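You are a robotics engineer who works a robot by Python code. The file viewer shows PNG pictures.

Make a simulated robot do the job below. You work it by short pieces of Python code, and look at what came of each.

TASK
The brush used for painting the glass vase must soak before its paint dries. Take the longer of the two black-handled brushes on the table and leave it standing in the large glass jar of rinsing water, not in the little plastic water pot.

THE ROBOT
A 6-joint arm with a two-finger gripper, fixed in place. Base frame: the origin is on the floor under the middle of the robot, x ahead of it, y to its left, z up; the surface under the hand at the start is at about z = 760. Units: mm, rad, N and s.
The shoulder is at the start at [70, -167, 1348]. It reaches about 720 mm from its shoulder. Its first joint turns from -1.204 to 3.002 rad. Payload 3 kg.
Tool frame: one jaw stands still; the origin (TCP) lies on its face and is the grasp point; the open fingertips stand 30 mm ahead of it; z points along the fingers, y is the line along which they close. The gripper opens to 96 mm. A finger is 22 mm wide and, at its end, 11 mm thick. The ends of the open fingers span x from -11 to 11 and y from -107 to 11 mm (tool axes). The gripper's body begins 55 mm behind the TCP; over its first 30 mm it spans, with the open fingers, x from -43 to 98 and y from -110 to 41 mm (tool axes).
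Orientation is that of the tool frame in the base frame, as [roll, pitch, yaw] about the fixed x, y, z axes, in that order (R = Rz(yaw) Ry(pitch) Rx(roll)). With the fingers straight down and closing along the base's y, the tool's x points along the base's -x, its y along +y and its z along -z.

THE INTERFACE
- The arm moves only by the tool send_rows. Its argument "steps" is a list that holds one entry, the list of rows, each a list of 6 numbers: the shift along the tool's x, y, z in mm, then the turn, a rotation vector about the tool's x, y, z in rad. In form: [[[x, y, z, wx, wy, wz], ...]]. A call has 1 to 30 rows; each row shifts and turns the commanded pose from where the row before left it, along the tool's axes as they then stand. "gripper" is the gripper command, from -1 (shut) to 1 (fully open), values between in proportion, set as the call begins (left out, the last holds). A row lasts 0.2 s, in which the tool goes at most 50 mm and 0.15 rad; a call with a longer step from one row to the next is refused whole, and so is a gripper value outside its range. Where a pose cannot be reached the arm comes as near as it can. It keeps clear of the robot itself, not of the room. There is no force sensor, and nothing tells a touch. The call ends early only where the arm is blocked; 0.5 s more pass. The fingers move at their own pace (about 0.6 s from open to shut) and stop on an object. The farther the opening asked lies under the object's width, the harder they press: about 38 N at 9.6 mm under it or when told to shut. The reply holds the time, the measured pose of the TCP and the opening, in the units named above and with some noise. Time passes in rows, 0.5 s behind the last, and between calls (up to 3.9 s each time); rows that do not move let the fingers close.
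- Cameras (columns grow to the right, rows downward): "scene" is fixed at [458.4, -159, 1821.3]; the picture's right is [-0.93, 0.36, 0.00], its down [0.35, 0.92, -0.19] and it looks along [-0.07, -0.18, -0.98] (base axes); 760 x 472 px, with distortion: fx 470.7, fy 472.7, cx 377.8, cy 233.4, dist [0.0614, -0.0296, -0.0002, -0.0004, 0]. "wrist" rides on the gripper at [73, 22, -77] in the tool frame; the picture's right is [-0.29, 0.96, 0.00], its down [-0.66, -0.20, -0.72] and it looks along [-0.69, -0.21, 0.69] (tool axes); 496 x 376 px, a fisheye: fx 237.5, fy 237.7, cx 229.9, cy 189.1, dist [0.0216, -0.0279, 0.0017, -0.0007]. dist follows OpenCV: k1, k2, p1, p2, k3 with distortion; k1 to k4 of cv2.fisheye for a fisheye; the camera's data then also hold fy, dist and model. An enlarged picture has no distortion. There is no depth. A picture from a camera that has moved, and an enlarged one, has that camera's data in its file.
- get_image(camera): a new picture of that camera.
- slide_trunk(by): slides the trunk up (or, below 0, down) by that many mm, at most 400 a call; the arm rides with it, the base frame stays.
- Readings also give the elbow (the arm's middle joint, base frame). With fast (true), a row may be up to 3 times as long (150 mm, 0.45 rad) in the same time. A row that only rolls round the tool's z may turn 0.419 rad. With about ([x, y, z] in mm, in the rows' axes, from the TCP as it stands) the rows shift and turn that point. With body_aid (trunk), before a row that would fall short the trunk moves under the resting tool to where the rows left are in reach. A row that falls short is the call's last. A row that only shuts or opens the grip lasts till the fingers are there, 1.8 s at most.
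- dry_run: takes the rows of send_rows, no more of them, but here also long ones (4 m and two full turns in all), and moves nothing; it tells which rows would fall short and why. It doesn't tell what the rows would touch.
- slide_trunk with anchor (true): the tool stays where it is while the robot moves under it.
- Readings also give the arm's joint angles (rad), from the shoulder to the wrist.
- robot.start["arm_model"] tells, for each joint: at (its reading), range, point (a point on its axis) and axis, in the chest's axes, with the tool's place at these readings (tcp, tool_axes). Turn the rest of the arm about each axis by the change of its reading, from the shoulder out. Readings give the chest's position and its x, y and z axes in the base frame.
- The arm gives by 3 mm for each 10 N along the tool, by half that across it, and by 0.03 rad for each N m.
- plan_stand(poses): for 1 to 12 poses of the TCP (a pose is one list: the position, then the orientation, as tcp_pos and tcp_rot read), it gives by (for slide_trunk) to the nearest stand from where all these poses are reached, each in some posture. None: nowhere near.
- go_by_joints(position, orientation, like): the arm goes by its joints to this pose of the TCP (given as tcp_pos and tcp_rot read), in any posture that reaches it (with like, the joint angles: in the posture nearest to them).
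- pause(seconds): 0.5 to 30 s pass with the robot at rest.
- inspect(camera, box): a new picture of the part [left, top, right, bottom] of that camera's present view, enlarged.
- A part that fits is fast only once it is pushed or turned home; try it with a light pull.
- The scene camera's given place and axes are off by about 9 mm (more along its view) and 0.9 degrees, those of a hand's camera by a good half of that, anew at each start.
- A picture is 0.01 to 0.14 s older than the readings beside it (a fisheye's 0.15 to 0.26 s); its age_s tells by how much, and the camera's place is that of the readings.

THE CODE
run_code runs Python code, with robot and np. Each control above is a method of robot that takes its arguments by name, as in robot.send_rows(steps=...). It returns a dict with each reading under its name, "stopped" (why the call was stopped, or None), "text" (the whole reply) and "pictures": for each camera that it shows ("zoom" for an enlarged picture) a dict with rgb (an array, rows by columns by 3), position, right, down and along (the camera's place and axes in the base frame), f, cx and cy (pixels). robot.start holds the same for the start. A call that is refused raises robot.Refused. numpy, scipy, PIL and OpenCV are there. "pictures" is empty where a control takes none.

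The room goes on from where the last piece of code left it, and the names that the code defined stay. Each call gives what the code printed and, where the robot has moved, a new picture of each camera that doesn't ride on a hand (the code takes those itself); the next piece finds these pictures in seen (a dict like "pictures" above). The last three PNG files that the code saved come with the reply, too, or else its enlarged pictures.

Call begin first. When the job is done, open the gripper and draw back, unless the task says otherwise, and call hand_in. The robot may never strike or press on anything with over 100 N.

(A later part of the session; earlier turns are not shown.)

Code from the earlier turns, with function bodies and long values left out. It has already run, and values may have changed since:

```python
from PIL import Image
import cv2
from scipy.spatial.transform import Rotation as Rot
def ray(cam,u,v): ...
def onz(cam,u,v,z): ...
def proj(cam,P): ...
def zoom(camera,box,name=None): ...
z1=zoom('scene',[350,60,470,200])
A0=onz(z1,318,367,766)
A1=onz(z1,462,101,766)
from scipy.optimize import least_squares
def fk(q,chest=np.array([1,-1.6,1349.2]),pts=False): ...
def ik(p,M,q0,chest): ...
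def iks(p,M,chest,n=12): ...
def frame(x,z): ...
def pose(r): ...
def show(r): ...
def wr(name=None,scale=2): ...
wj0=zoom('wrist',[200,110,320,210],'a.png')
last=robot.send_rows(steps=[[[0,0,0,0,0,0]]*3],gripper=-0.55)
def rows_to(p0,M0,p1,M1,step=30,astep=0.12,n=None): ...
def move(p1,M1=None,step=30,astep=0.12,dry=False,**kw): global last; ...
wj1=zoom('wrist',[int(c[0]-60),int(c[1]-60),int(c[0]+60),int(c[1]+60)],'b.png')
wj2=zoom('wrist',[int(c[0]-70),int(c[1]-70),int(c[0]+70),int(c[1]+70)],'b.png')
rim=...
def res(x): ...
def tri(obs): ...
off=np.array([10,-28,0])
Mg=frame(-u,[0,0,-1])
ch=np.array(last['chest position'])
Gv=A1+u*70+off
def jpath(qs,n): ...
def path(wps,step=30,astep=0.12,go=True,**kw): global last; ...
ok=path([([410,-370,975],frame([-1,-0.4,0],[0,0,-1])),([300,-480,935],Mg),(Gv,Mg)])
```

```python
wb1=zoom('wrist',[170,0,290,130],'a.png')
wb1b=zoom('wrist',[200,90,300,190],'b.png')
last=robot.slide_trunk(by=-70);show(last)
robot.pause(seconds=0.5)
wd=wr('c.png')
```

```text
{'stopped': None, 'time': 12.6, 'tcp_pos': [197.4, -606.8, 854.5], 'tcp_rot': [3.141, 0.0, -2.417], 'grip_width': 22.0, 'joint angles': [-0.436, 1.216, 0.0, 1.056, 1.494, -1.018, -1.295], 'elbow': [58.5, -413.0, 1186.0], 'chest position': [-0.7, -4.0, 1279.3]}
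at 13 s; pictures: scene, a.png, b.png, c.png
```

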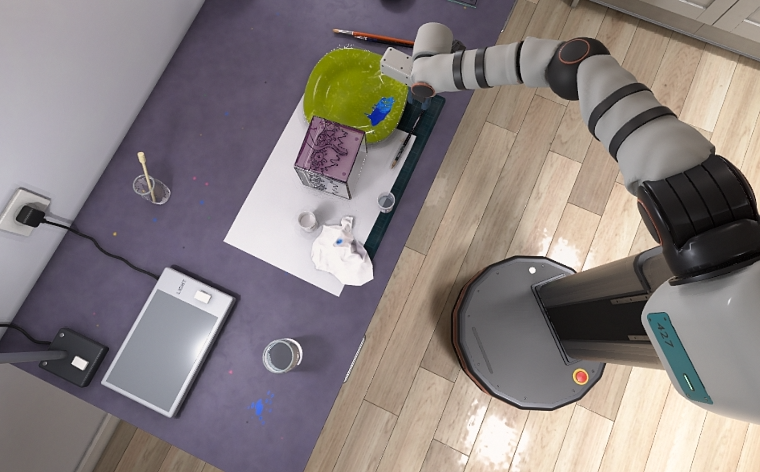

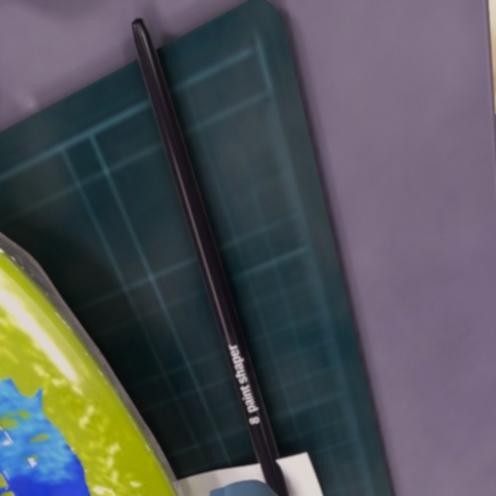

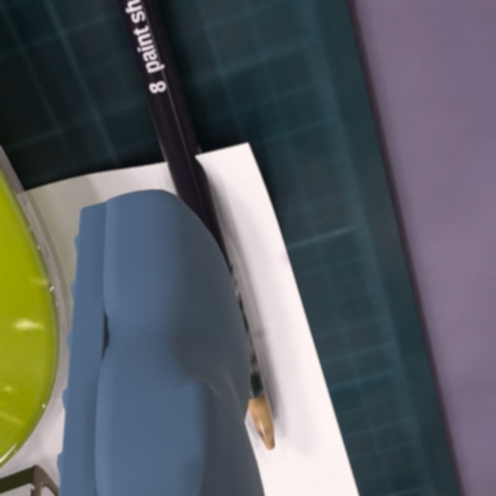

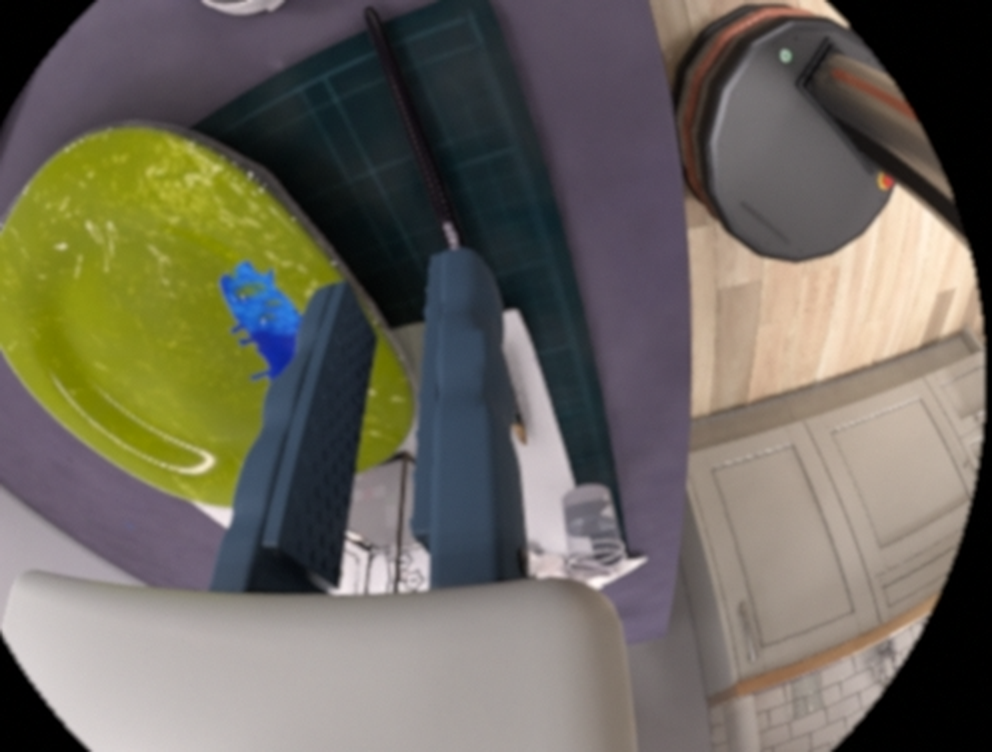

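```python
wb2=zoom('wrist',[160,0,290,130],'a.png')
wb2b=zoom('wrist',[200,130,300,230],'b.png')
p,M=pose(last)
ok=path([(p+M[:,1]*35+M[:,0]*10,Mg)],step=15)
robot.pause(seconds=0.5)
we=wr('c.png')
```

```text
3 every row is in reach
{'stopped': None, 'time': 14.4, 'tcp_pos': [166.7, -588.8, 853.0], 'tcp_rot': [-3.14, 0.001, -2.42], 'grip_width': 22.0, 'joint angles': [-1.059, 1.564, 0.0, 1.251, 2.073, -0.592, -1.318], 'elbow': [84.2, -430.3, 1254.0], 'chest position': [-1.9, -4.5, 1278.2]}
at 15 s; pictures: scene, a.png, b.png, c.png
```

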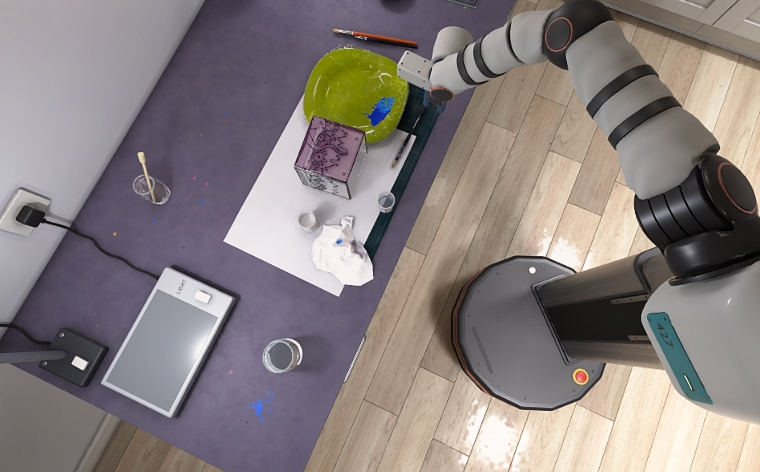

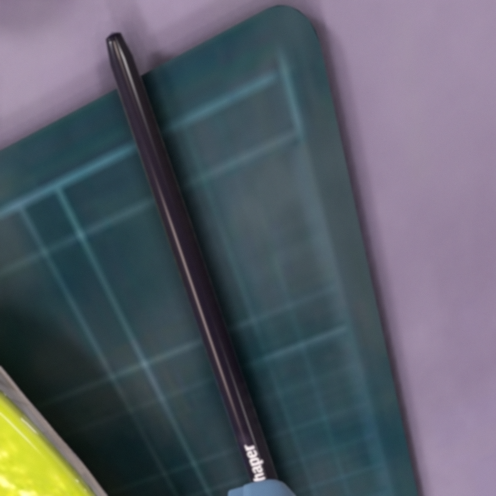

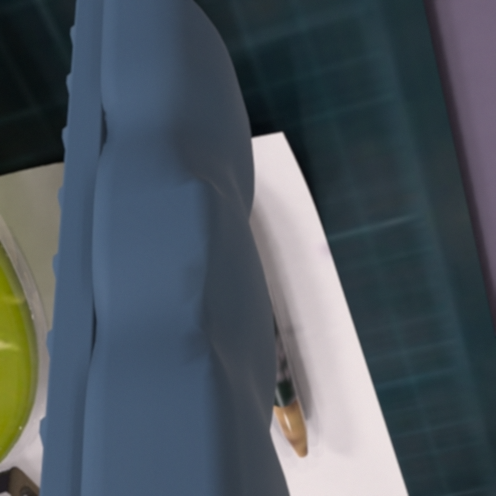

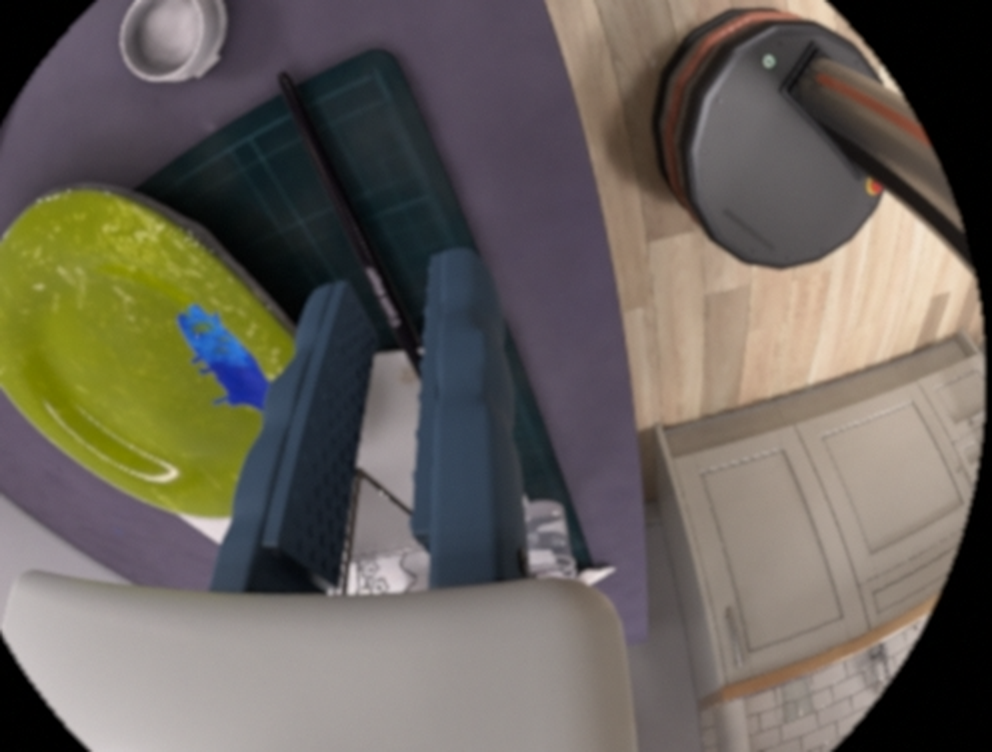

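```python
wb3=zoom('wrist',[100,20,230,150],'a.png')
wb3b=zoom('wrist',[150,110,240,200],'b.png')
```

```text
at 15 s; pictures: a.png, b.png
```

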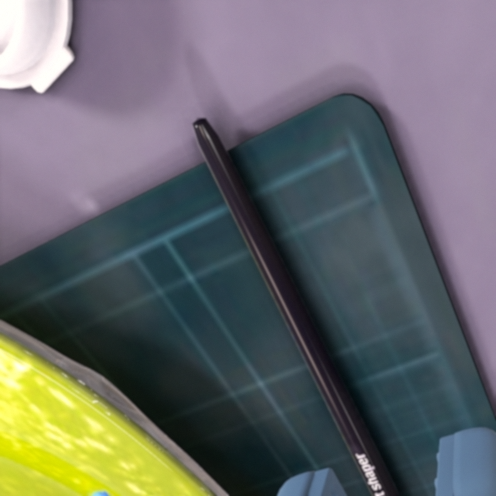

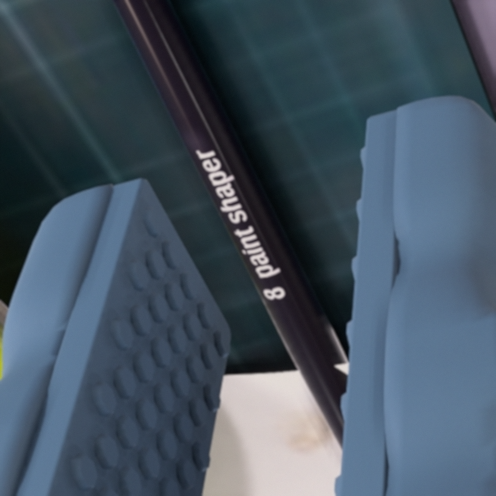

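```python
E=tri([(wb1,(138,20)),(wb2,(114,35)),(wb3,(200,121))]);print('end',E)
print('8',tri([(wb1,(254,421)),(wb1b,(157,87)),(wb3b,(274,293))]))
print('r',tri([(wb1,(233,347)),(wb2,(249,447)),(wb3,(360,456)),(wb3b,(205,155))]))
print('tip',tri([(wb1b,(271,448)),(wb2b,(303,456))]))
print('paper corner',tri([(wb1,(307,453)),(wb1b,(248,143)),(wb2b,(283,132))]))
print('grid T',tri([(wb1,(93,135)),(wb2,(60,189)),(wb3,(167,240))]))
print('grid T2',tri([(wb1,(64,150)),(wb2,(22,209)),(wb3,(135,256))]))
print('grid X',tri([(wb1,(144,278)),(wb2,(143,364)),(wb3,(261,383))]))
print('grid L',tri([(wb1,(270,96)),(wb2,(298,133)),(wb3,(374,195))]))
p,M=pose(last)
for P in [(11,0,30),(11,-22,30),(-11,-22,30),(11,11,30)]:
    print(P,proj(wb3b,p+M@np.array(P)))
# fingertip pad corners: intersect with plane y=const in tool frame
for (px,yy) in [((368,118),0),((146,179),-22),((230,335),-22)]:
    o,d=ray(wb3b,*px);o=M.T@(o-p);d=M.T@d
    print(px,o+d*(yy-o[1])/d[1], o+d*(30-o[2])/d[2])
```

```text
end (array([ 142.6 , -664.48,  771.71]), array([1.36, 0.93, 0.44]))
8 (array([ 227.45, -592.08,  774.38]), array([0.61, 0.41, 1.  ]))
r (array([ 205.83, -610.73,  774.4 ]), array([1.44, 1.12, 0.39, 0.37]))
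tip (array([ 317.62, -512.81,  769.28]), array([0.37, 0.37]))
paper corner (array([ 235.1 , -564.43,  765.44]), array([0.34, 0.15, 0.44]))
grid T (array([ 170.47, -669.77,  768.88]), array([1.47, 0.83, 0.64]))
grid T2 (array([ 177.26, -676.55,  769.26]), array([1.43, 0.79, 0.64]))
grid X (array([ 202.21, -644.29,  761.17]), array([0.56, 0.95, 0.4 ]))
grid L (array([ 141.99, -627.11,  764.6 ]), array([1.84, 1.19, 0.72]))
(11, 0, 30) [421.69 109.92]
(11, -22, 30) [219.17 165.24]
(-11, -22, 30) [298.58 319.61]
(11, 11, 30) [528.8   80.67]
(368, 118) [24.44  0.    7.69] [11.71 -5.42 30.  ]
(146, 179) [ 21.4  -22.    13.01] [ 11.7  -30.01  30.  ]
(230, 335) [  3.2  -22.    12.01] [-10.84 -30.57  30.  ]
at 15 s; pictures: none, as the robot has not moved
```

```python
cal=[]
def toolcam(z):
    # camera in tool frame (nominal), with the zoom's own axes
    return z
last=robot.send_rows(steps=[[[0,0,0,0,0,0]]*3],gripper=1);show(last)
robot.pause(seconds=0.5)
wo=wr()
p,M=pose(last)
c=proj(wo,p+M@np.array([0,-103,30]));print(c)
wo1=zoom('wrist',[int(c[0]-35),int(c[1]-35),int(c[0]+35),int(c[1]+35)],'a.png')
wo2=zoom('wrist',[190,110,260,180],'b.png')
po,Mo=p,M
last=robot.send_rows(steps=[[[0,0,0,0,0,0]]*3],gripper=-0.55);show(last)
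robot.pause(seconds=0.5)
wo3=zoom('wrist',[140,125,210,195],'c.png')
po3,Mo3=pose(last)
```

```text
{'stopped': None, 'time': 16.3, 'tcp_pos': [167.0, -589.0, 853.1], 'tcp_rot': [3.137, 0.006, -2.427], 'grip_width': 95.8, 'joint angles': [-1.035, 1.546, 0.0, 1.246, 2.049, -0.611, -1.307], 'elbow': [78.7, -427.6, 1248.6], 'chest position': [-1.5, -4.4, 1278.2]}
[ 92.33 183.79]
{'stopped': None, 'time': 18.2, 'tcp_pos': [166.2, -589.1, 853.1], 'tcp_rot': [-3.137, 0.006, -2.427], 'grip_width': 21.4, 'joint angles': [-1.077, 1.576, 0.0, 1.246, 2.114, -0.578, -1.337], 'elbow': [84.9, -430.2, 1257.7], 'chest position': [0.8, -3.7, 1277.6]}
at 19 s; pictures: scene, a.png, b.png, c.png
```

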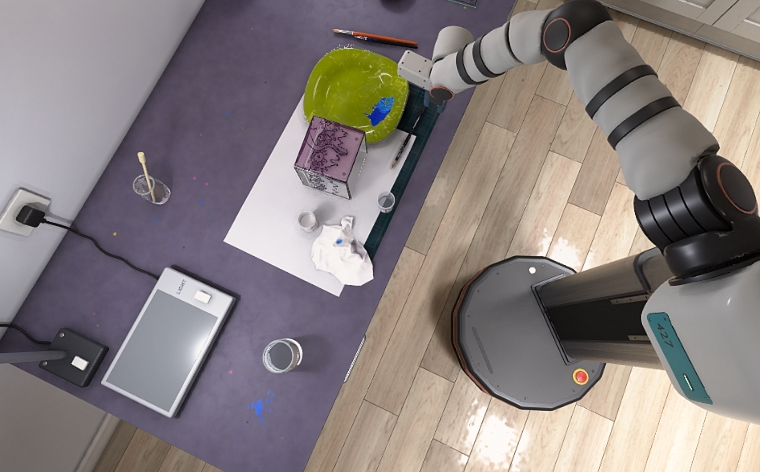

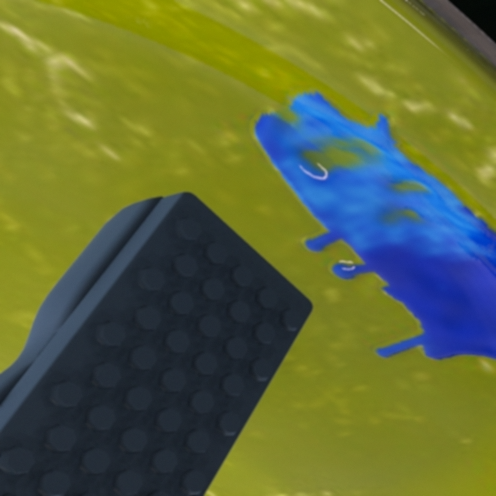

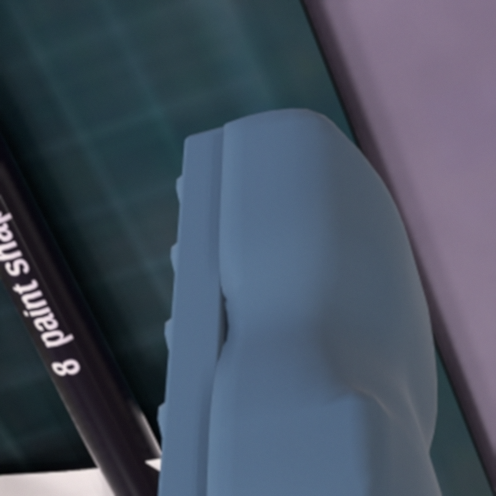

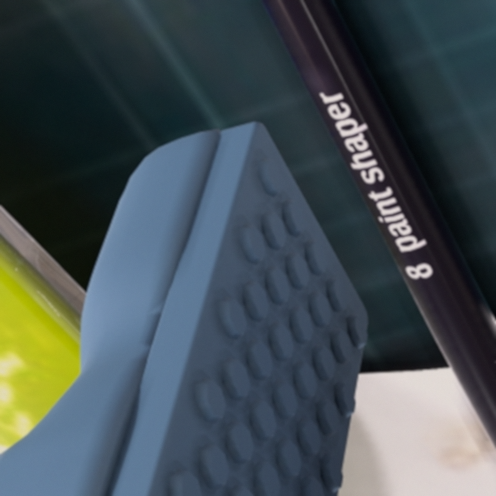

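```python
r=robot.inspect(camera='wrist',box=[140,125,210,195]);print(r.keys());print(r['text'])
def axes(c): return np.c_[c['right'],c['down'],c['along']]
r=robot.get_image(camera='wrist');print(r.keys())
w=r['pictures']['wrist']
print(axes(w),axes(wo3),sep='\n')
w0=robot.start['pictures']['wrist'];p0,M0=pose(robot.start)
print(M0.T@(w0['position']-p0));print(M0.T@axes(w0))
for cam,(p,M),px,yy in [(wo1,(po,Mo),(188,190),-96),(wo1,(po,Mo),(314,305),-96),(wo2,(po,Mo),(185,136),0),(wo3,(po3,Mo3),(258,120),-21.6),(wo3,(po3,Mo3),(368,320),-21.6)]:
    o,d=ray(cam,*px);o=M.T@(o-p);d=M.T@d
    print(px,yy,o,o+d*(30-o[2])/d[2])
```

```text
dict_keys(['stopped', 'text', '6.47 times; it has an f, cx and cy of its own', 'pictures'])
6.47 times; it has an f, cx and cy of its own
dict_keys(['stopped', 'text', 'taken', 'pictures'])
[[-0.41  0.63  0.67]
 [ 0.91  0.28  0.29]
 [-0.    0.73 -0.69]]
[[-0.41  0.63  0.67]
 [ 0.91  0.28  0.29]
 [-0.    0.73 -0.69]]
[ 72.99  20.61 -76.04]
[[-0.29 -0.66 -0.69]
 [ 0.96 -0.2  -0.21]
 [-0.   -0.72  0.69]]
(188, 190) -96 [ 72.74  21.88 -76.44] [  12.87 -105.5    30.  ]
(314, 305) -96 [ 72.74  21.88 -76.44] [  -9.25 -105.72   30.  ]
(185, 136) 0 [ 72.74  21.88 -76.44] [12.51 -4.53 30.  ]
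(258, 120) -21.6 [ 73.39  23.47 -77.65] [ 12.24 -26.87  30.  ]
(368, 320) -21.6 [ 73.39  23.47 -77.65] [-10.72 -27.15  30.  ]
at 19 s; pictures: 064_zoom.png
```

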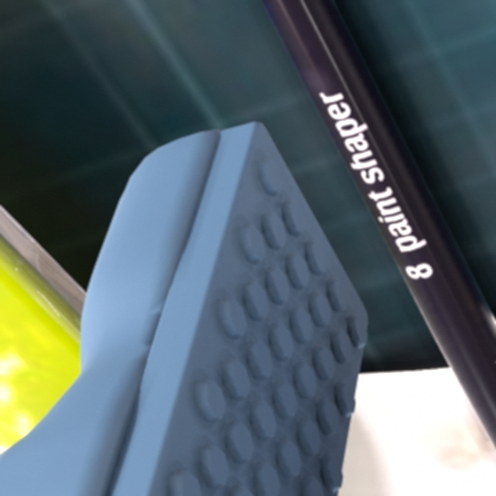

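```python
Ct=np.c_[[-0.292,0.956,0],[-0.661,-0.202,-0.723],[-0.691,-0.211,0.691]]
U_,S_,V_=np.linalg.svd(Ct);Ct=U_@V_
ct=np.array([73,22,-77.])
def tool_of(cam):
    M=axes(cam)@Ct.T
    return np.array(cam['position'])-M@ct,M
def corr(cam,x):
    p,M=tool_of(cam);c=dict(cam)
    A=M@Rot.from_rotvec(x[3:6]).as_matrix()@Ct
    c['position']=p+M@(ct+x[:3]);c['right'],c['down'],c['along']=A.T
    return c
obsf=[(wo1,(188,190),1,-96),(wo1,(314,305),-1,-96),(wo2,(185,136),1,None),(wo3,(258,120),1,-21.6),(wo3,(368,320),-1,-21.6)]
feats={'end':[(wb1,(138,20)),(wb2,(114,35)),(wb3,(200,121))],
'8':[(wb1,(254,421)),(wb1b,(157,87)),(wb3b,(274,293)),(wo3,(419,272))],
'r':[(wb1,(233,347)),(wb2,(249,447)),(wb3,(360,456)),(wb3b,(205,155))],
'tip':[(wb1b,(271,448)),(wb2b,(303,456))],
'pc':[(wb1,(307,453)),(wb1b,(248,143)),(wb2b,(283,132))],
'T':[(wb1,(93,135)),(wb2,(60,189)),(wb3,(167,240))],
'T2':[(wb1,(64,150)),(wb2,(22,209)),(wb3,(135,256))],
'X':[(wb1,(144,278)),(wb2,(143,364)),(wb3,(261,383))],
'L':[(wb1,(270,96)),(wb2,(298,133)),(wb3,(374,195))]}
def resc(x):
    out=[]
    for cam,px,sx,yy in obsf:
        p,M=tool_of(cam);o,d=ray(corr(cam,x),*px);o=M.T@(o-p);d=M.T@d
        P=np.array([sx*x[6],x[7] if yy is None else yy-x[7],x[8]])
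        out+=list(np.cross(P-o,d)/0.2)
    out+=list(x[:3]/3)+list(x[3:6]/0.006)+[(x[6]-11)/0.5,(x[7]-0.7)/0.5,(x[8]-30)/0.5]
    return out
s=least_squares(resc,[0,0,0,0,0,0,11,0.7,30]);xc=s.x;print(xc[:3],np.degrees(xc[3:6]),xc[6:],s.fun)
F={}
for k,o in feats.items():
    F[k],e=tri([(corr(c,xc),px) for c,px in o]);print(k,F[k],e)
rim0=rim
rim={k:(corr(c,xc),pts) for k,(c,pts) in rim0.items()}
s=least_squares(res,[665,-190,860,30]);print('jar',s.x,np.abs(s.fun).max());J=s.x
print('pink',tri([(corr(wj1,xc),(133,401)),(corr(wj2,xc),(165,420))]))
print('blue',tri([(corr(wj0,xc),(458,299)),(corr(wj1,xc),(362,317)),(corr(wj2,xc),(383,331))]))
```

```text
[-3.67  3.48  3.94] [-0.02  0.05 -0.4 ] [10.82  0.66 29.89] [-0.11 -0.28 -0.4   0.07  0.61  0.77  0.    0.45  0.11 -0.15  0.06 -0.06
  0.19 -0.91 -0.27 -1.22  1.16  1.31 -0.05  0.14 -1.15 -0.37 -0.09 -0.22]
end [ 143.11 -659.33  767.77] [1.24 1.   0.26]
8 [ 228.17 -585.76  768.7 ] [0.3  0.13 1.23 0.93]
r [ 205.9  -605.13  770.57] [1.29 1.22 0.31 0.32]
tip [ 316.92 -506.6   765.24] [0.37 0.37]
pc [ 234.75 -558.8   761.58] [0.35 0.15 0.44]
T [ 171.01 -664.42  764.96] [1.36 0.9  0.46]
T2 [ 177.85 -671.15  765.33] [1.31 0.86 0.45]
X [ 202.51 -638.72  757.32] [0.52 0.98 0.49]
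L [ 142.22 -621.98  760.78] [1.72 1.25 0.55]
jar [ 673.25 -194.36  853.05   29.4 ] 0.9852202977632452
pink (array([ 806.01, -201.28,  757.52]), array([1.25, 1.25]))
blue (array([763.42, -82.08, 763.91]), array([0.31, 0.17, 0.42]))
at 19 s; pictures: none, as the robot has not moved
```

```python
for k in ('end','tip'):
    for c,px in feats[k]: print(k,onz(corr(c,xc),*px,766.5))
Bend=np.array([143.1,-659.3,766.5]);u=np.array([173.8,152.7,0]);u/=np.linalg.norm(u)
Mg=frame(-u,[0,0,-1])
G=Bend+72*u+7*Mg[:,1];G[2]=832;print(G)
ok=path([(G,Mg)],step=10,gripper=-0.6)
robot.pause(seconds=0.5)
wf=wr('a.png')
wb4=zoom('wrist',[130,50,270,190],'b.png')
```

```text
end [ 143.93 -658.46  766.5 ]
end [ 142.71 -660.38  766.5 ]
end [ 143.24 -659.8   766.5 ]
tip [ 315.69 -506.98  766.5 ]
tip [ 315.66 -507.91  766.5 ]
[ 192.57 -606.52  832.  ]
4 every row is in reach
{'stopped': None, 'time': 19.9, 'tcp_pos': [191.7, -605.5, 832.3], 'tcp_rot': [3.137, 0.002, -2.417], 'grip_width': 19.2, 'joint angles': [-0.291, 1.101, 0.0, 0.944, 1.363, -1.063, -1.368], 'elbow': [64.2, -401.3, 1156.6], 'chest position': [1.0, -3.8, 1277.6]}
at 20 s; pictures: scene, a.png, b.png
```

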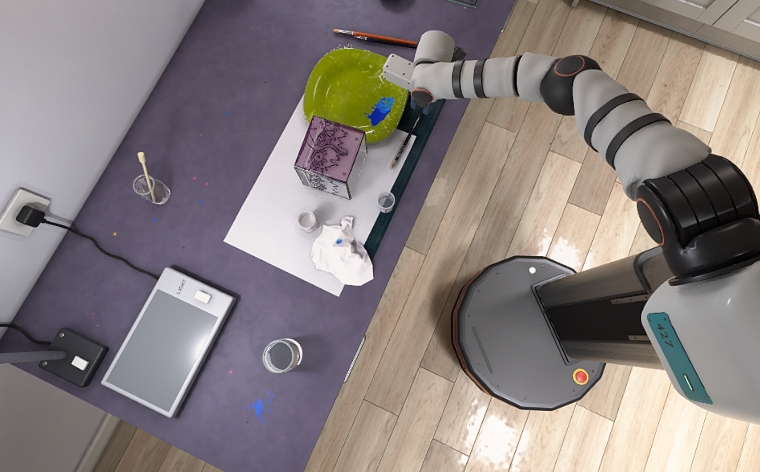

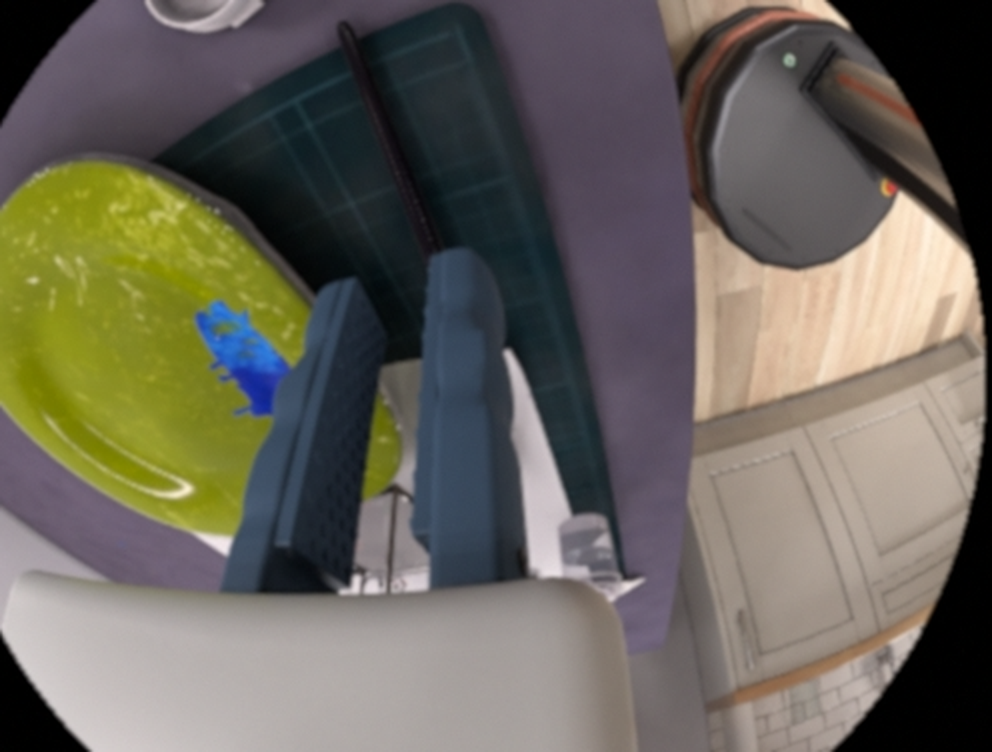

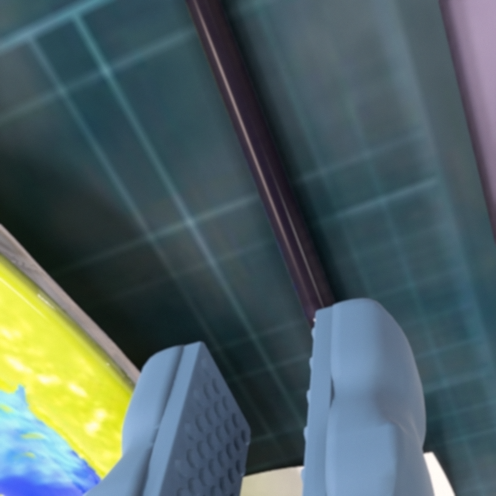

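```python
def intool(cam,px,z):
    p,M=tool_of(cam);return M.T@(onz(corr(cam,xc),*px,z)-p)
for px in [(186,0),(222,0),(265,205),(297,205),(306,318),(333,300)]: print(px,intool(wb4,px,766.5))
for px in [(0,224),(70,297),(138,372)]: print('plate',px,intool(wb4,px,785),intool(wb4,px,770))
print(tool_of(wb4)[0])
print('X',tri([(corr(c,xc),px) for c,px in feats['X']+[(wb4,(190,221))]]))
print('T',tri([(corr(c,xc),px) for c,px in feats['T']+[(wb4,(74,13))]]))
last=robot.slide_trunk(by=-22);show(last)
robot.pause(seconds=0.5)
wg=wr('a.png')
wb5=zoom('wrist',[130,50,270,190],'b.png')
```

```text
(186, 0) [51.75 -9.67 66.51]
(222, 0) [50.04 -3.92 66.52]
(265, 205) [ 15.86 -10.11  66.6 ]
(297, 205) [14.01 -3.9  66.61]
(306, 318) [-11.26 -11.    66.66]
(333, 300) [-8.62 -3.61 66.66]
plate (0, 224) [ 33.34 -52.17  48.  ] [ 28.88 -61.79  63.  ]
plate (70, 297) [ 16.99 -48.54  48.05] [ 10.5  -57.7   63.05]
plate (138, 372) [ -2.75 -44.89  48.1 ] [-11.68 -53.61  63.11]
[ 192.32 -604.71  833.15]
X (array([ 202.18, -637.97,  757.59]), array([1.1 , 1.12, 0.84, 2.26]))
T (array([ 171.12, -664.28,  763.98]), array([1.2 , 1.1 , 0.79, 1.07]))
{'stopped': None, 'time': 21.4, 'tcp_pos': [192.5, -604.9, 812.1], 'tcp_rot': [3.137, 0.0, -2.416], 'grip_width': 19.2, 'joint angles': [-0.295, 1.1, 0.0, 0.948, 1.358, -1.059, -1.363], 'elbow': [61.8, -400.3, 1136.5], 'chest position': [-0.4, -4.2, 1257.6]}
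at 22 s; pictures: scene, a.png, b.png
```

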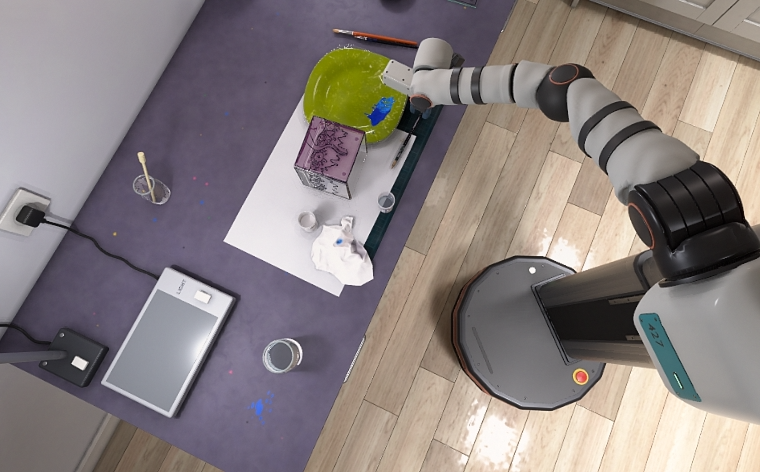

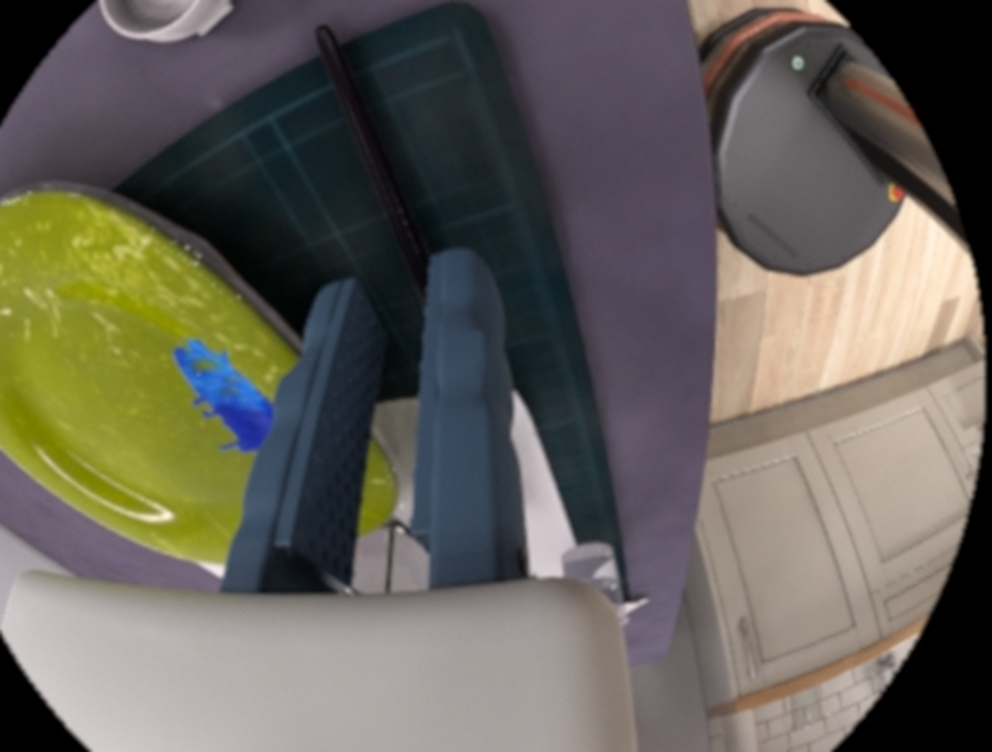

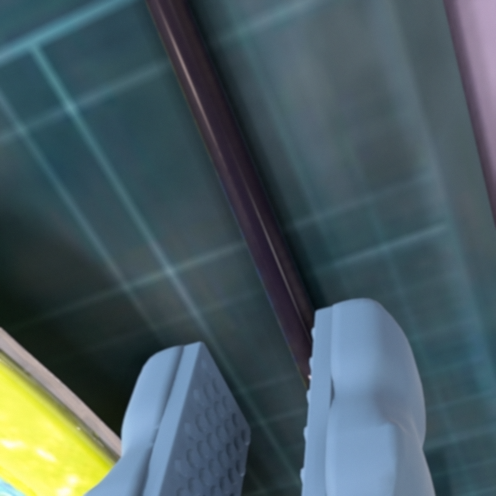

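```python
def ortho(cam,z,c0,half=40,res=0.25):
    cam=corr(cam,xc)
    a=np.arange(-half,half,res)
    X,Y=np.meshgrid(a,a)
    P=np.array([c0[0],c0[1],z])+X[...,None]*Mg[:,1]+Y[...,None]*u
    q=P-cam['position']
    x=cam['cx']+cam['f']*(q@cam['right'])/(q@cam['along']);y=cam['cy']+cam['f']*(q@cam['down'])/(q@cam['along'])
    return cv2.remap(cam['rgb'],x.astype('f4'),y.astype('f4'),cv2.INTER_LINEAR)
c0=Bend+45*u
ims=[ortho(c,762,c0) for c in (wb1,wb2,wb3,wb4,wb5)]
Image.fromarray(np.clip(np.vstack([np.hstack(ims[:3]),np.hstack(ims[3:]+[ims[0]*0])])*1.6,0,255).astype('u1')).save('a.png')
print([tool_of(c)[0] for c in (wb1,wb2,wb3,wb4,wb5)])
def hp(im):
    g=im[...,1].astype('f4');return cv2.GaussianBlur(g,(0,0),2)/(cv2.GaussianBlur(g,(0,0),10)+5)
mask=np.zeros((320,320),'u1');mask[50:250,70:130]=1;mask[30:280,195:280]=1
for i,j in [(0,3),(1,3),(2,3),(0,4),(1,4),(2,4)]:
    W=np.eye(2,3,dtype='f4')
    try:
        cc,W=cv2.findTransformECC(hp(ims[i]),hp(ims[j]),W,cv2.MOTION_AFFINE,(3,200,1e-6),mask,1)
        sc=np.sqrt(np.linalg.det(W[:,:2]))
        hi=corr((wb1,wb2,wb3,wb4,wb5)[i],xc)['position'][2];hj=corr((wb1,wb2,wb3,wb4,wb5)[j],xc)['position'][2]
        zz=np.arange(740,785,0.1);rat=((hj-762)/(hj-zz))/((hi-762)/(hi-zz))
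        print(i,j,cc,W[0,0],W[1,1],zz[np.argmin(abs(rat-sc))],zz[np.argmin(abs(rat-W[0,0]))])
    except Exception as e: print(i,j,'fail')
```

```text
[array([ 197.83, -607.47,  924.34]), array([ 196.87, -609.68,  853.73]), array([ 167.45, -589.57,  853.69]), array([ 192.32, -604.71,  833.15]), array([ 192.12, -605.69,  811.65])]
0 3 fail
1 3 fail
2 3 fail
0 4 fail
1 4 fail
2 4 fail
at 22 s; pictures: a.png
```

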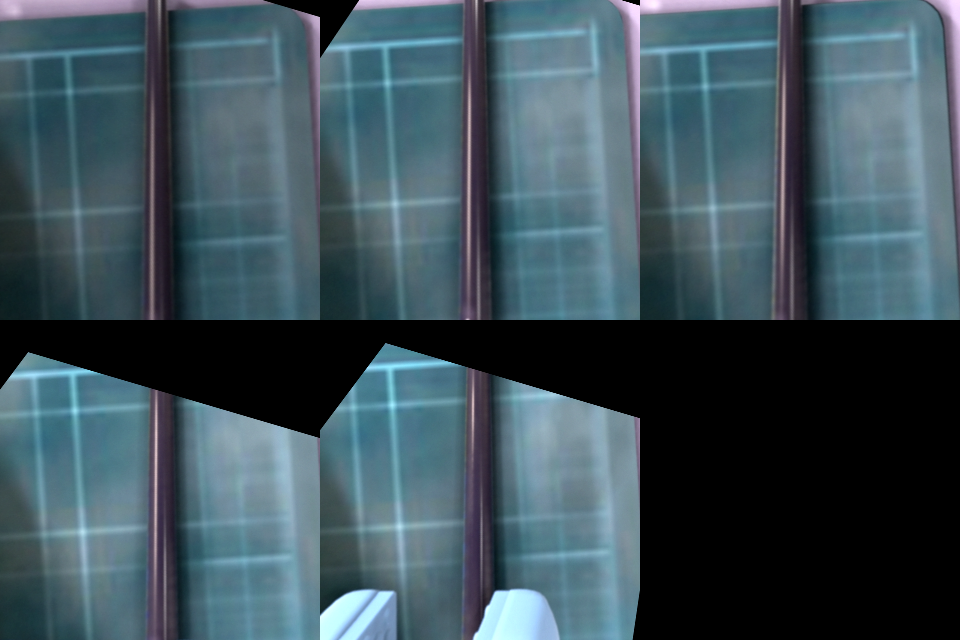

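```python
from scipy.optimize import minimize
wb5b=zoom('wrist',[110,0,270,160])
def hp(im):
    g=np.log(im[...,1].astype('f4')+5);return cv2.GaussianBlur(g,(0,0),2.5)-cv2.GaussianBlur(g,(0,0),8)
mask=np.zeros((320,320),bool);mask[35:245,20:120]=1;mask[30:255,205:290]=1
def ncc(a,b,m):
    a=a[m]-a[m].mean();b=b[m]-b[m].mean();return (a*b).sum()/np.sqrt((a*a).sum()*(b*b).sum())
for name,ci in (('1',wb1),('2',wb2),('3',wb3)):
    out=[]
    for z in (756,758,760,762,764,766,768):
        a=hp(ortho(ci,z,c0));b=hp(ortho(wb5b,z,c0))
        def f(x):
            W=cv2.getRotationMatrix2D((160,160),x[2]/10,1);W[:,2]+=x[:2]
            return -ncc(a,cv2.warpAffine(b,W,(320,320)),mask)
        best=min(((f(np.array([i,j,0.])),i,j) for i in range(-14,15,2) for j in range(-14,15,2)))
        s=minimize(f,[best[1],best[2],0.],method='Nelder-Mead',options=dict(initial_simplex=np.array([best[1],best[2],0.])+np.vstack([np.zeros(3),np.eye(3)]),xatol=0.05,fatol=1e-5))
        out.append((z,round(float(-s.fun),4)))
    print(name,out)
```

```text
1 [(756, 0.825), (758, 0.8897), (760, 0.9448), (762, 0.98), (764, 0.9883), (766, 0.9668), (768, 0.916)]
2 [(756, 0.9099), (758, 0.9318), (760, 0.9394), (762, 0.9238), (764, 0.8841), (766, 0.8328), (768, 0.775)]
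3 [(756, 0.9486), (758, 0.9698), (760, 0.9835), (762, 0.9895), (764, 0.9863), (766, 0.9729), (768, 0.9423)]
at 22 s; pictures: 077_zoom.png
```

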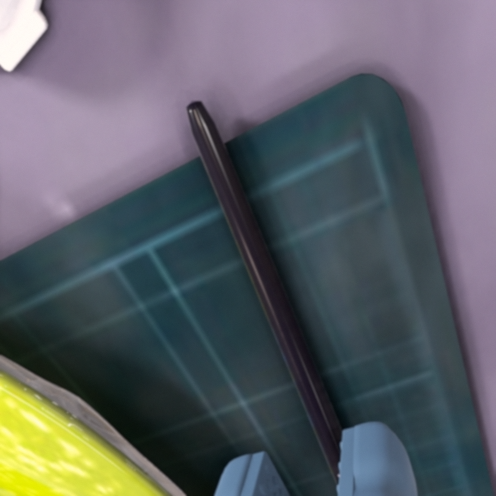

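```python
last=robot.slide_trunk(by=-14);show(last)
robot.pause(seconds=0.5)
wb6=zoom('wrist',[110,0,270,160],'a.png')
wb6b=zoom('wrist',[150,100,250,200],'b.png')
print(tool_of(wb6)[0],tool_of(wb6b)[0])
```

```text
{'stopped': None, 'time': 22.8, 'tcp_pos': [192.4, -605.9, 796.7], 'tcp_rot': [3.141, 0.002, -2.418], 'grip_width': 19.2, 'joint angles': [-0.293, 1.1, 0.0, 0.944, 1.358, -1.059, -1.367], 'elbow': [63.8, -402.6, 1120.6], 'chest position': [-1.7, -3.7, 1244.2]}
[ 191.69 -605.9   796.11] [ 191.69 -605.9   796.11]
at 23 s; pictures: scene, a.png, b.png
```

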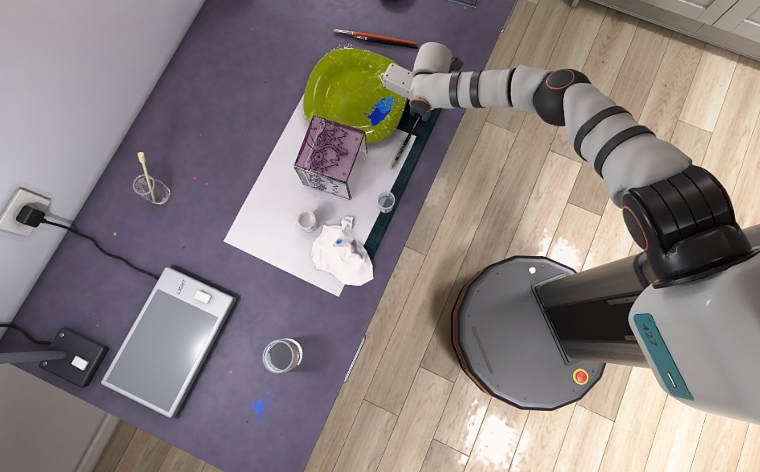

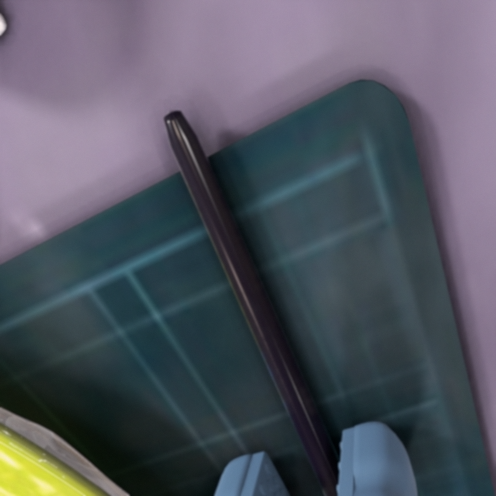

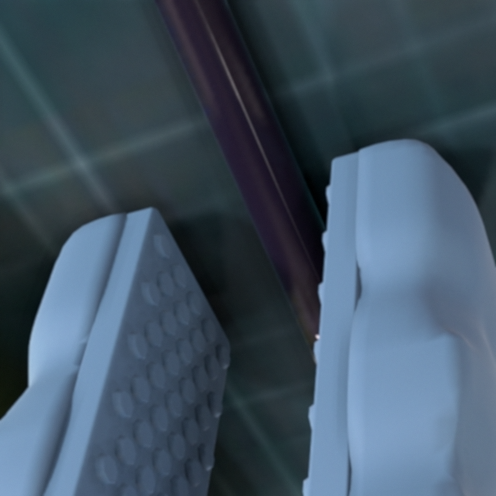

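```python
def relmove(ref,cur,zplane=762.5):
    # true shift of the camera between two like views, from the mat's texture
    a=hp(ortho(ref,zplane,c0))
    def f(x):
        c=dict(cur)
        for k in ('right','down','along'): c[k]=Rot.from_rotvec([0,0,x[3]/200]).apply(ref[k])
        c['position']=ref['position']+x[:3]
        return -ncc(a,hp(ortho(c,zplane,c0)),mask)
    x0=np.r_[cur['position']-ref['position'],0]
    s=minimize(f,x0,method='Nelder-Mead',options=dict(initial_simplex=x0+np.vstack([np.zeros(4),np.eye(4)]),xatol=0.02,fatol=1e-6))
    return s.x,-s.fun
print(relmove(wb5b,wb6))
last=robot.slide_trunk(by=-3.5);show(last)
robot.pause(seconds=0.5)
wb7=zoom('wrist',[110,0,270,160],'a.png')
wb7b=zoom('wrist',[150,100,250,200],'b.png')
print(tool_of(wb7)[0],relmove(wb6,wb7))
```

```text
(array([ -0.48,  -0.28, -14.07,   0.36]), np.float64(0.7107132077217102))
{'stopped': None, 'time': 24.0, 'tcp_pos': [192.0, -606.5, 793.5], 'tcp_rot': [3.141, 0.002, -2.418], 'grip_width': 19.2, 'joint angles': [-0.293, 1.098, 0.0, 0.944, 1.358, -1.058, -1.367], 'elbow': [61.8, -403.4, 1116.2], 'chest position': [-0.6, -5.2, 1240.4]}
[ 191.38 -605.5   794.4 ] (array([-0.39,  1.73, -1.62, -3.76]), np.float64(0.8208267092704773))
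at 24 s; pictures: scene, a.png, b.png
```

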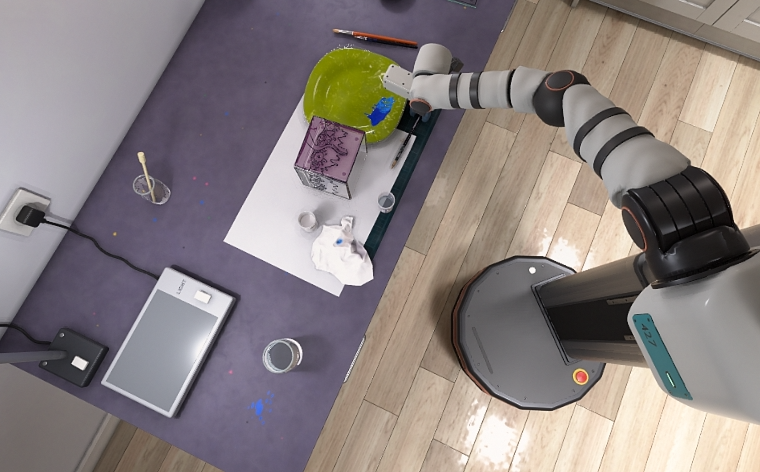

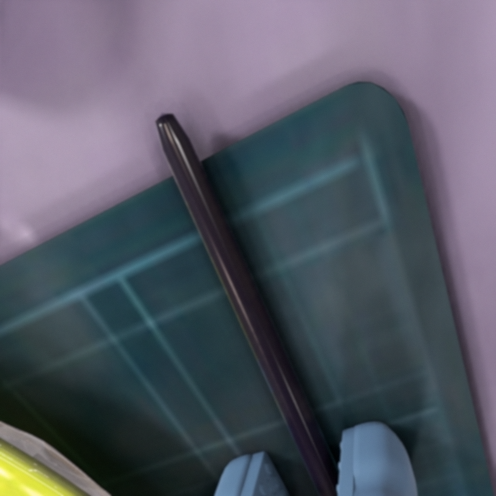

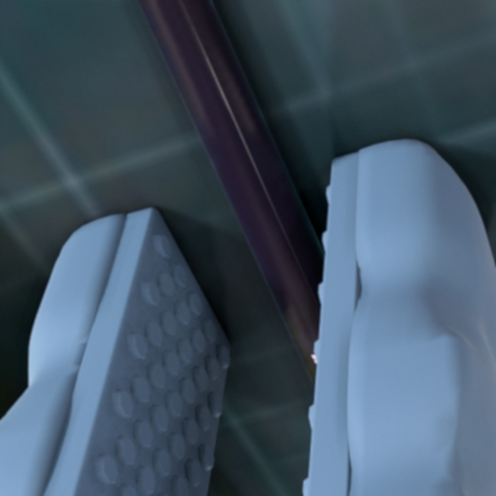

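```python
last=robot.send_rows(steps=[[[0,0,0,0,0,0]]*2],gripper=-0.8);show(last)
last=robot.send_rows(steps=[[[0,0,0,0,0,0]]*3],gripper=-1);show(last)
robot.pause(seconds=0.5)
wb8=zoom('wrist',[110,0,270,160],'a.png')
wb8b=zoom('wrist',[150,100,250,200],'b.png')
```

```text
{'stopped': None, 'time': 25.2, 'tcp_pos': [191.9, -604.3, 794.2], 'tcp_rot': [3.141, 0.004, -2.418], 'grip_width': 8.9, 'joint angles': [-0.293, 1.098, 0.0, 0.944, 1.36, -1.058, -1.367], 'elbow': [61.8, -403.4, 1116.2], 'chest position': [-0.7, -4.9, 1240.5]}
{'stopped': None, 'time': 26.4, 'tcp_pos': [192.4, -604.7, 794.2], 'tcp_rot': [-3.141, 0.0, -2.415], 'grip_width': 7.2, 'joint angles': [-0.295, 1.098, 0.0, 0.949, 1.351, -1.056, -1.36], 'elbow': [61.8, -403.4, 1116.2], 'chest position': [-0.5, -5.1, 1240.5]}
at 27 s; pictures: scene, a.png, b.png
```

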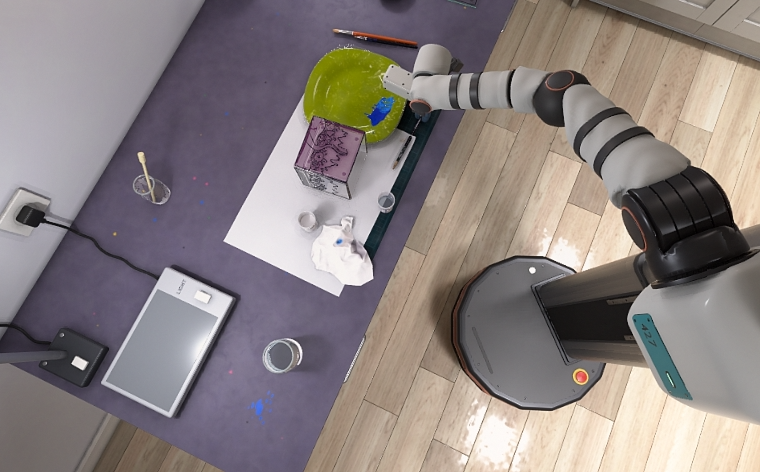

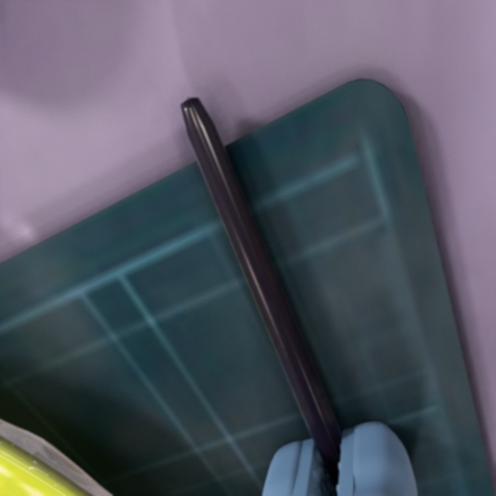

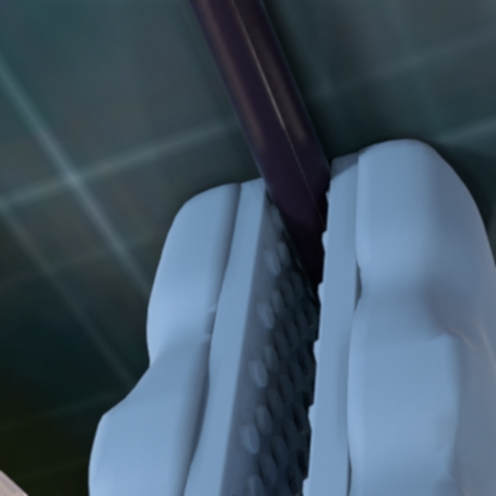

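```python
last=robot.slide_trunk(by=25);show(last)
robot.pause(seconds=0.5)
wb9=zoom('wrist',[110,0,270,160],'a.png')
wr('b.png')
zs=zoom('scene',[350,60,470,200],'c.png')
```

```text
{'stopped': None, 'time': 27.9, 'tcp_pos': [191.6, -604.9, 817.1], 'tcp_rot': [-3.141, 0.002, -2.415], 'grip_width': 7.2, 'joint angles': [-0.309, 1.107, 0.0, 0.96, 1.363, -1.054, -1.353], 'elbow': [58.6, -400.0, 1145.2], 'chest position': [-1.6, -4.5, 1264.0]}
at 28 s; pictures: scene, a.png, b.png, c.png
```

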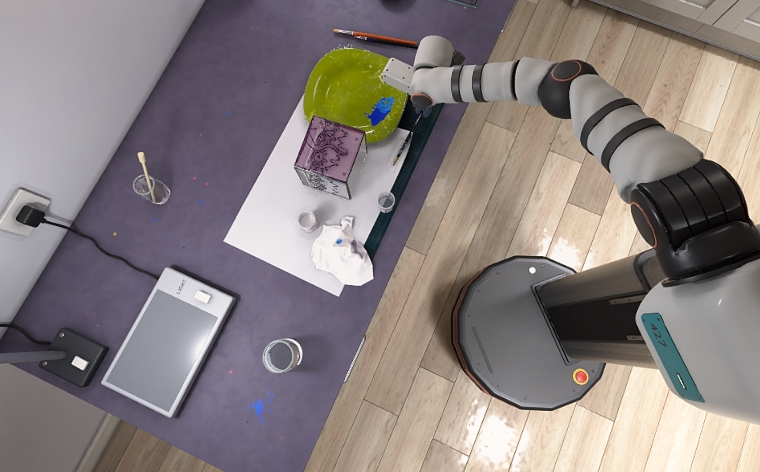

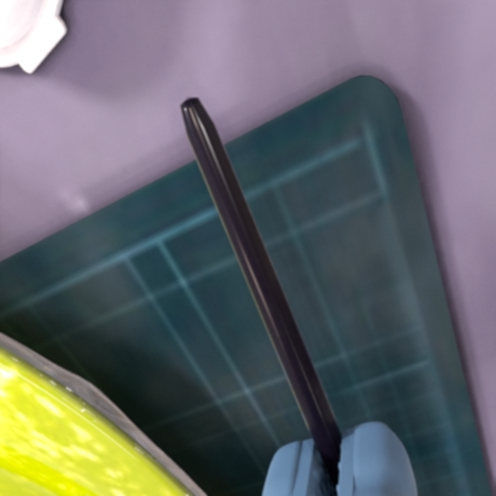

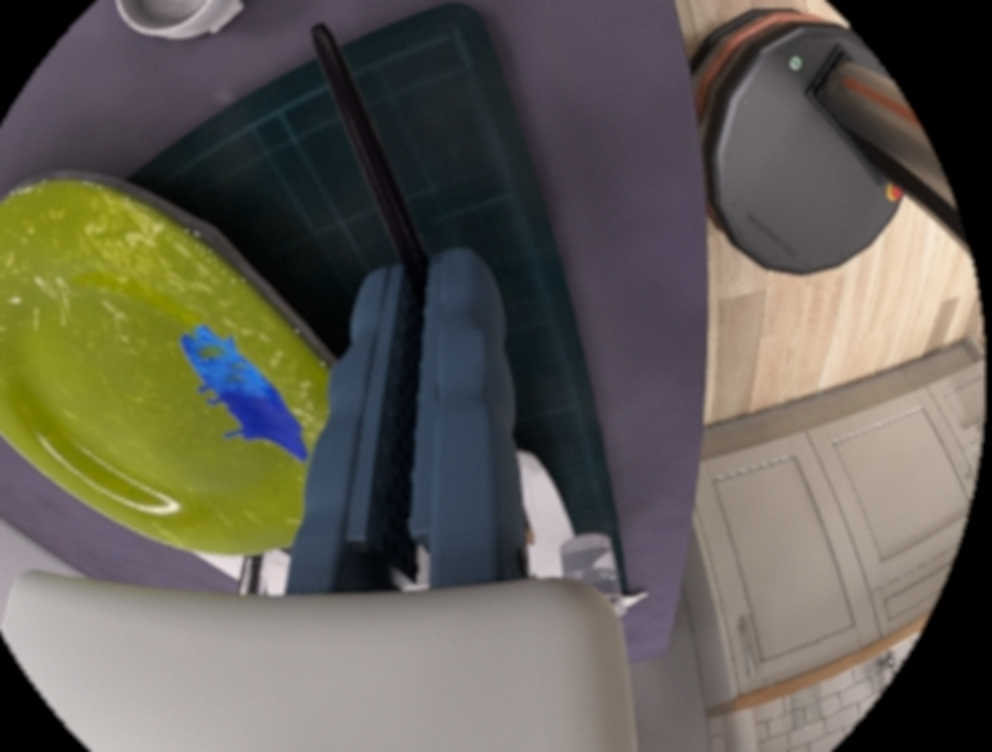

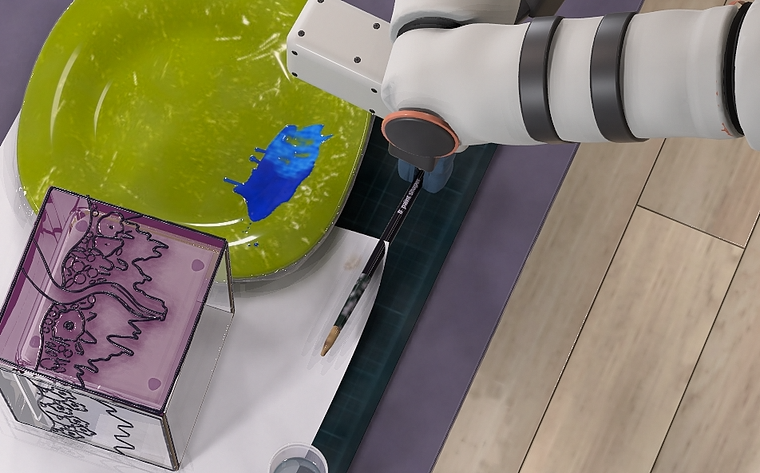

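```python
zs2=zoom('scene',[385,110,435,175],'a.png')
zoom('wrist',[230,200,330,300],'b.png')
Image.fromarray(z1['rgb'][180:400,270:450]).resize((720,880),Image.LANCZOS).save('c.png')
```

```text
at 28 s; pictures: a.png, b.png, c.png
```

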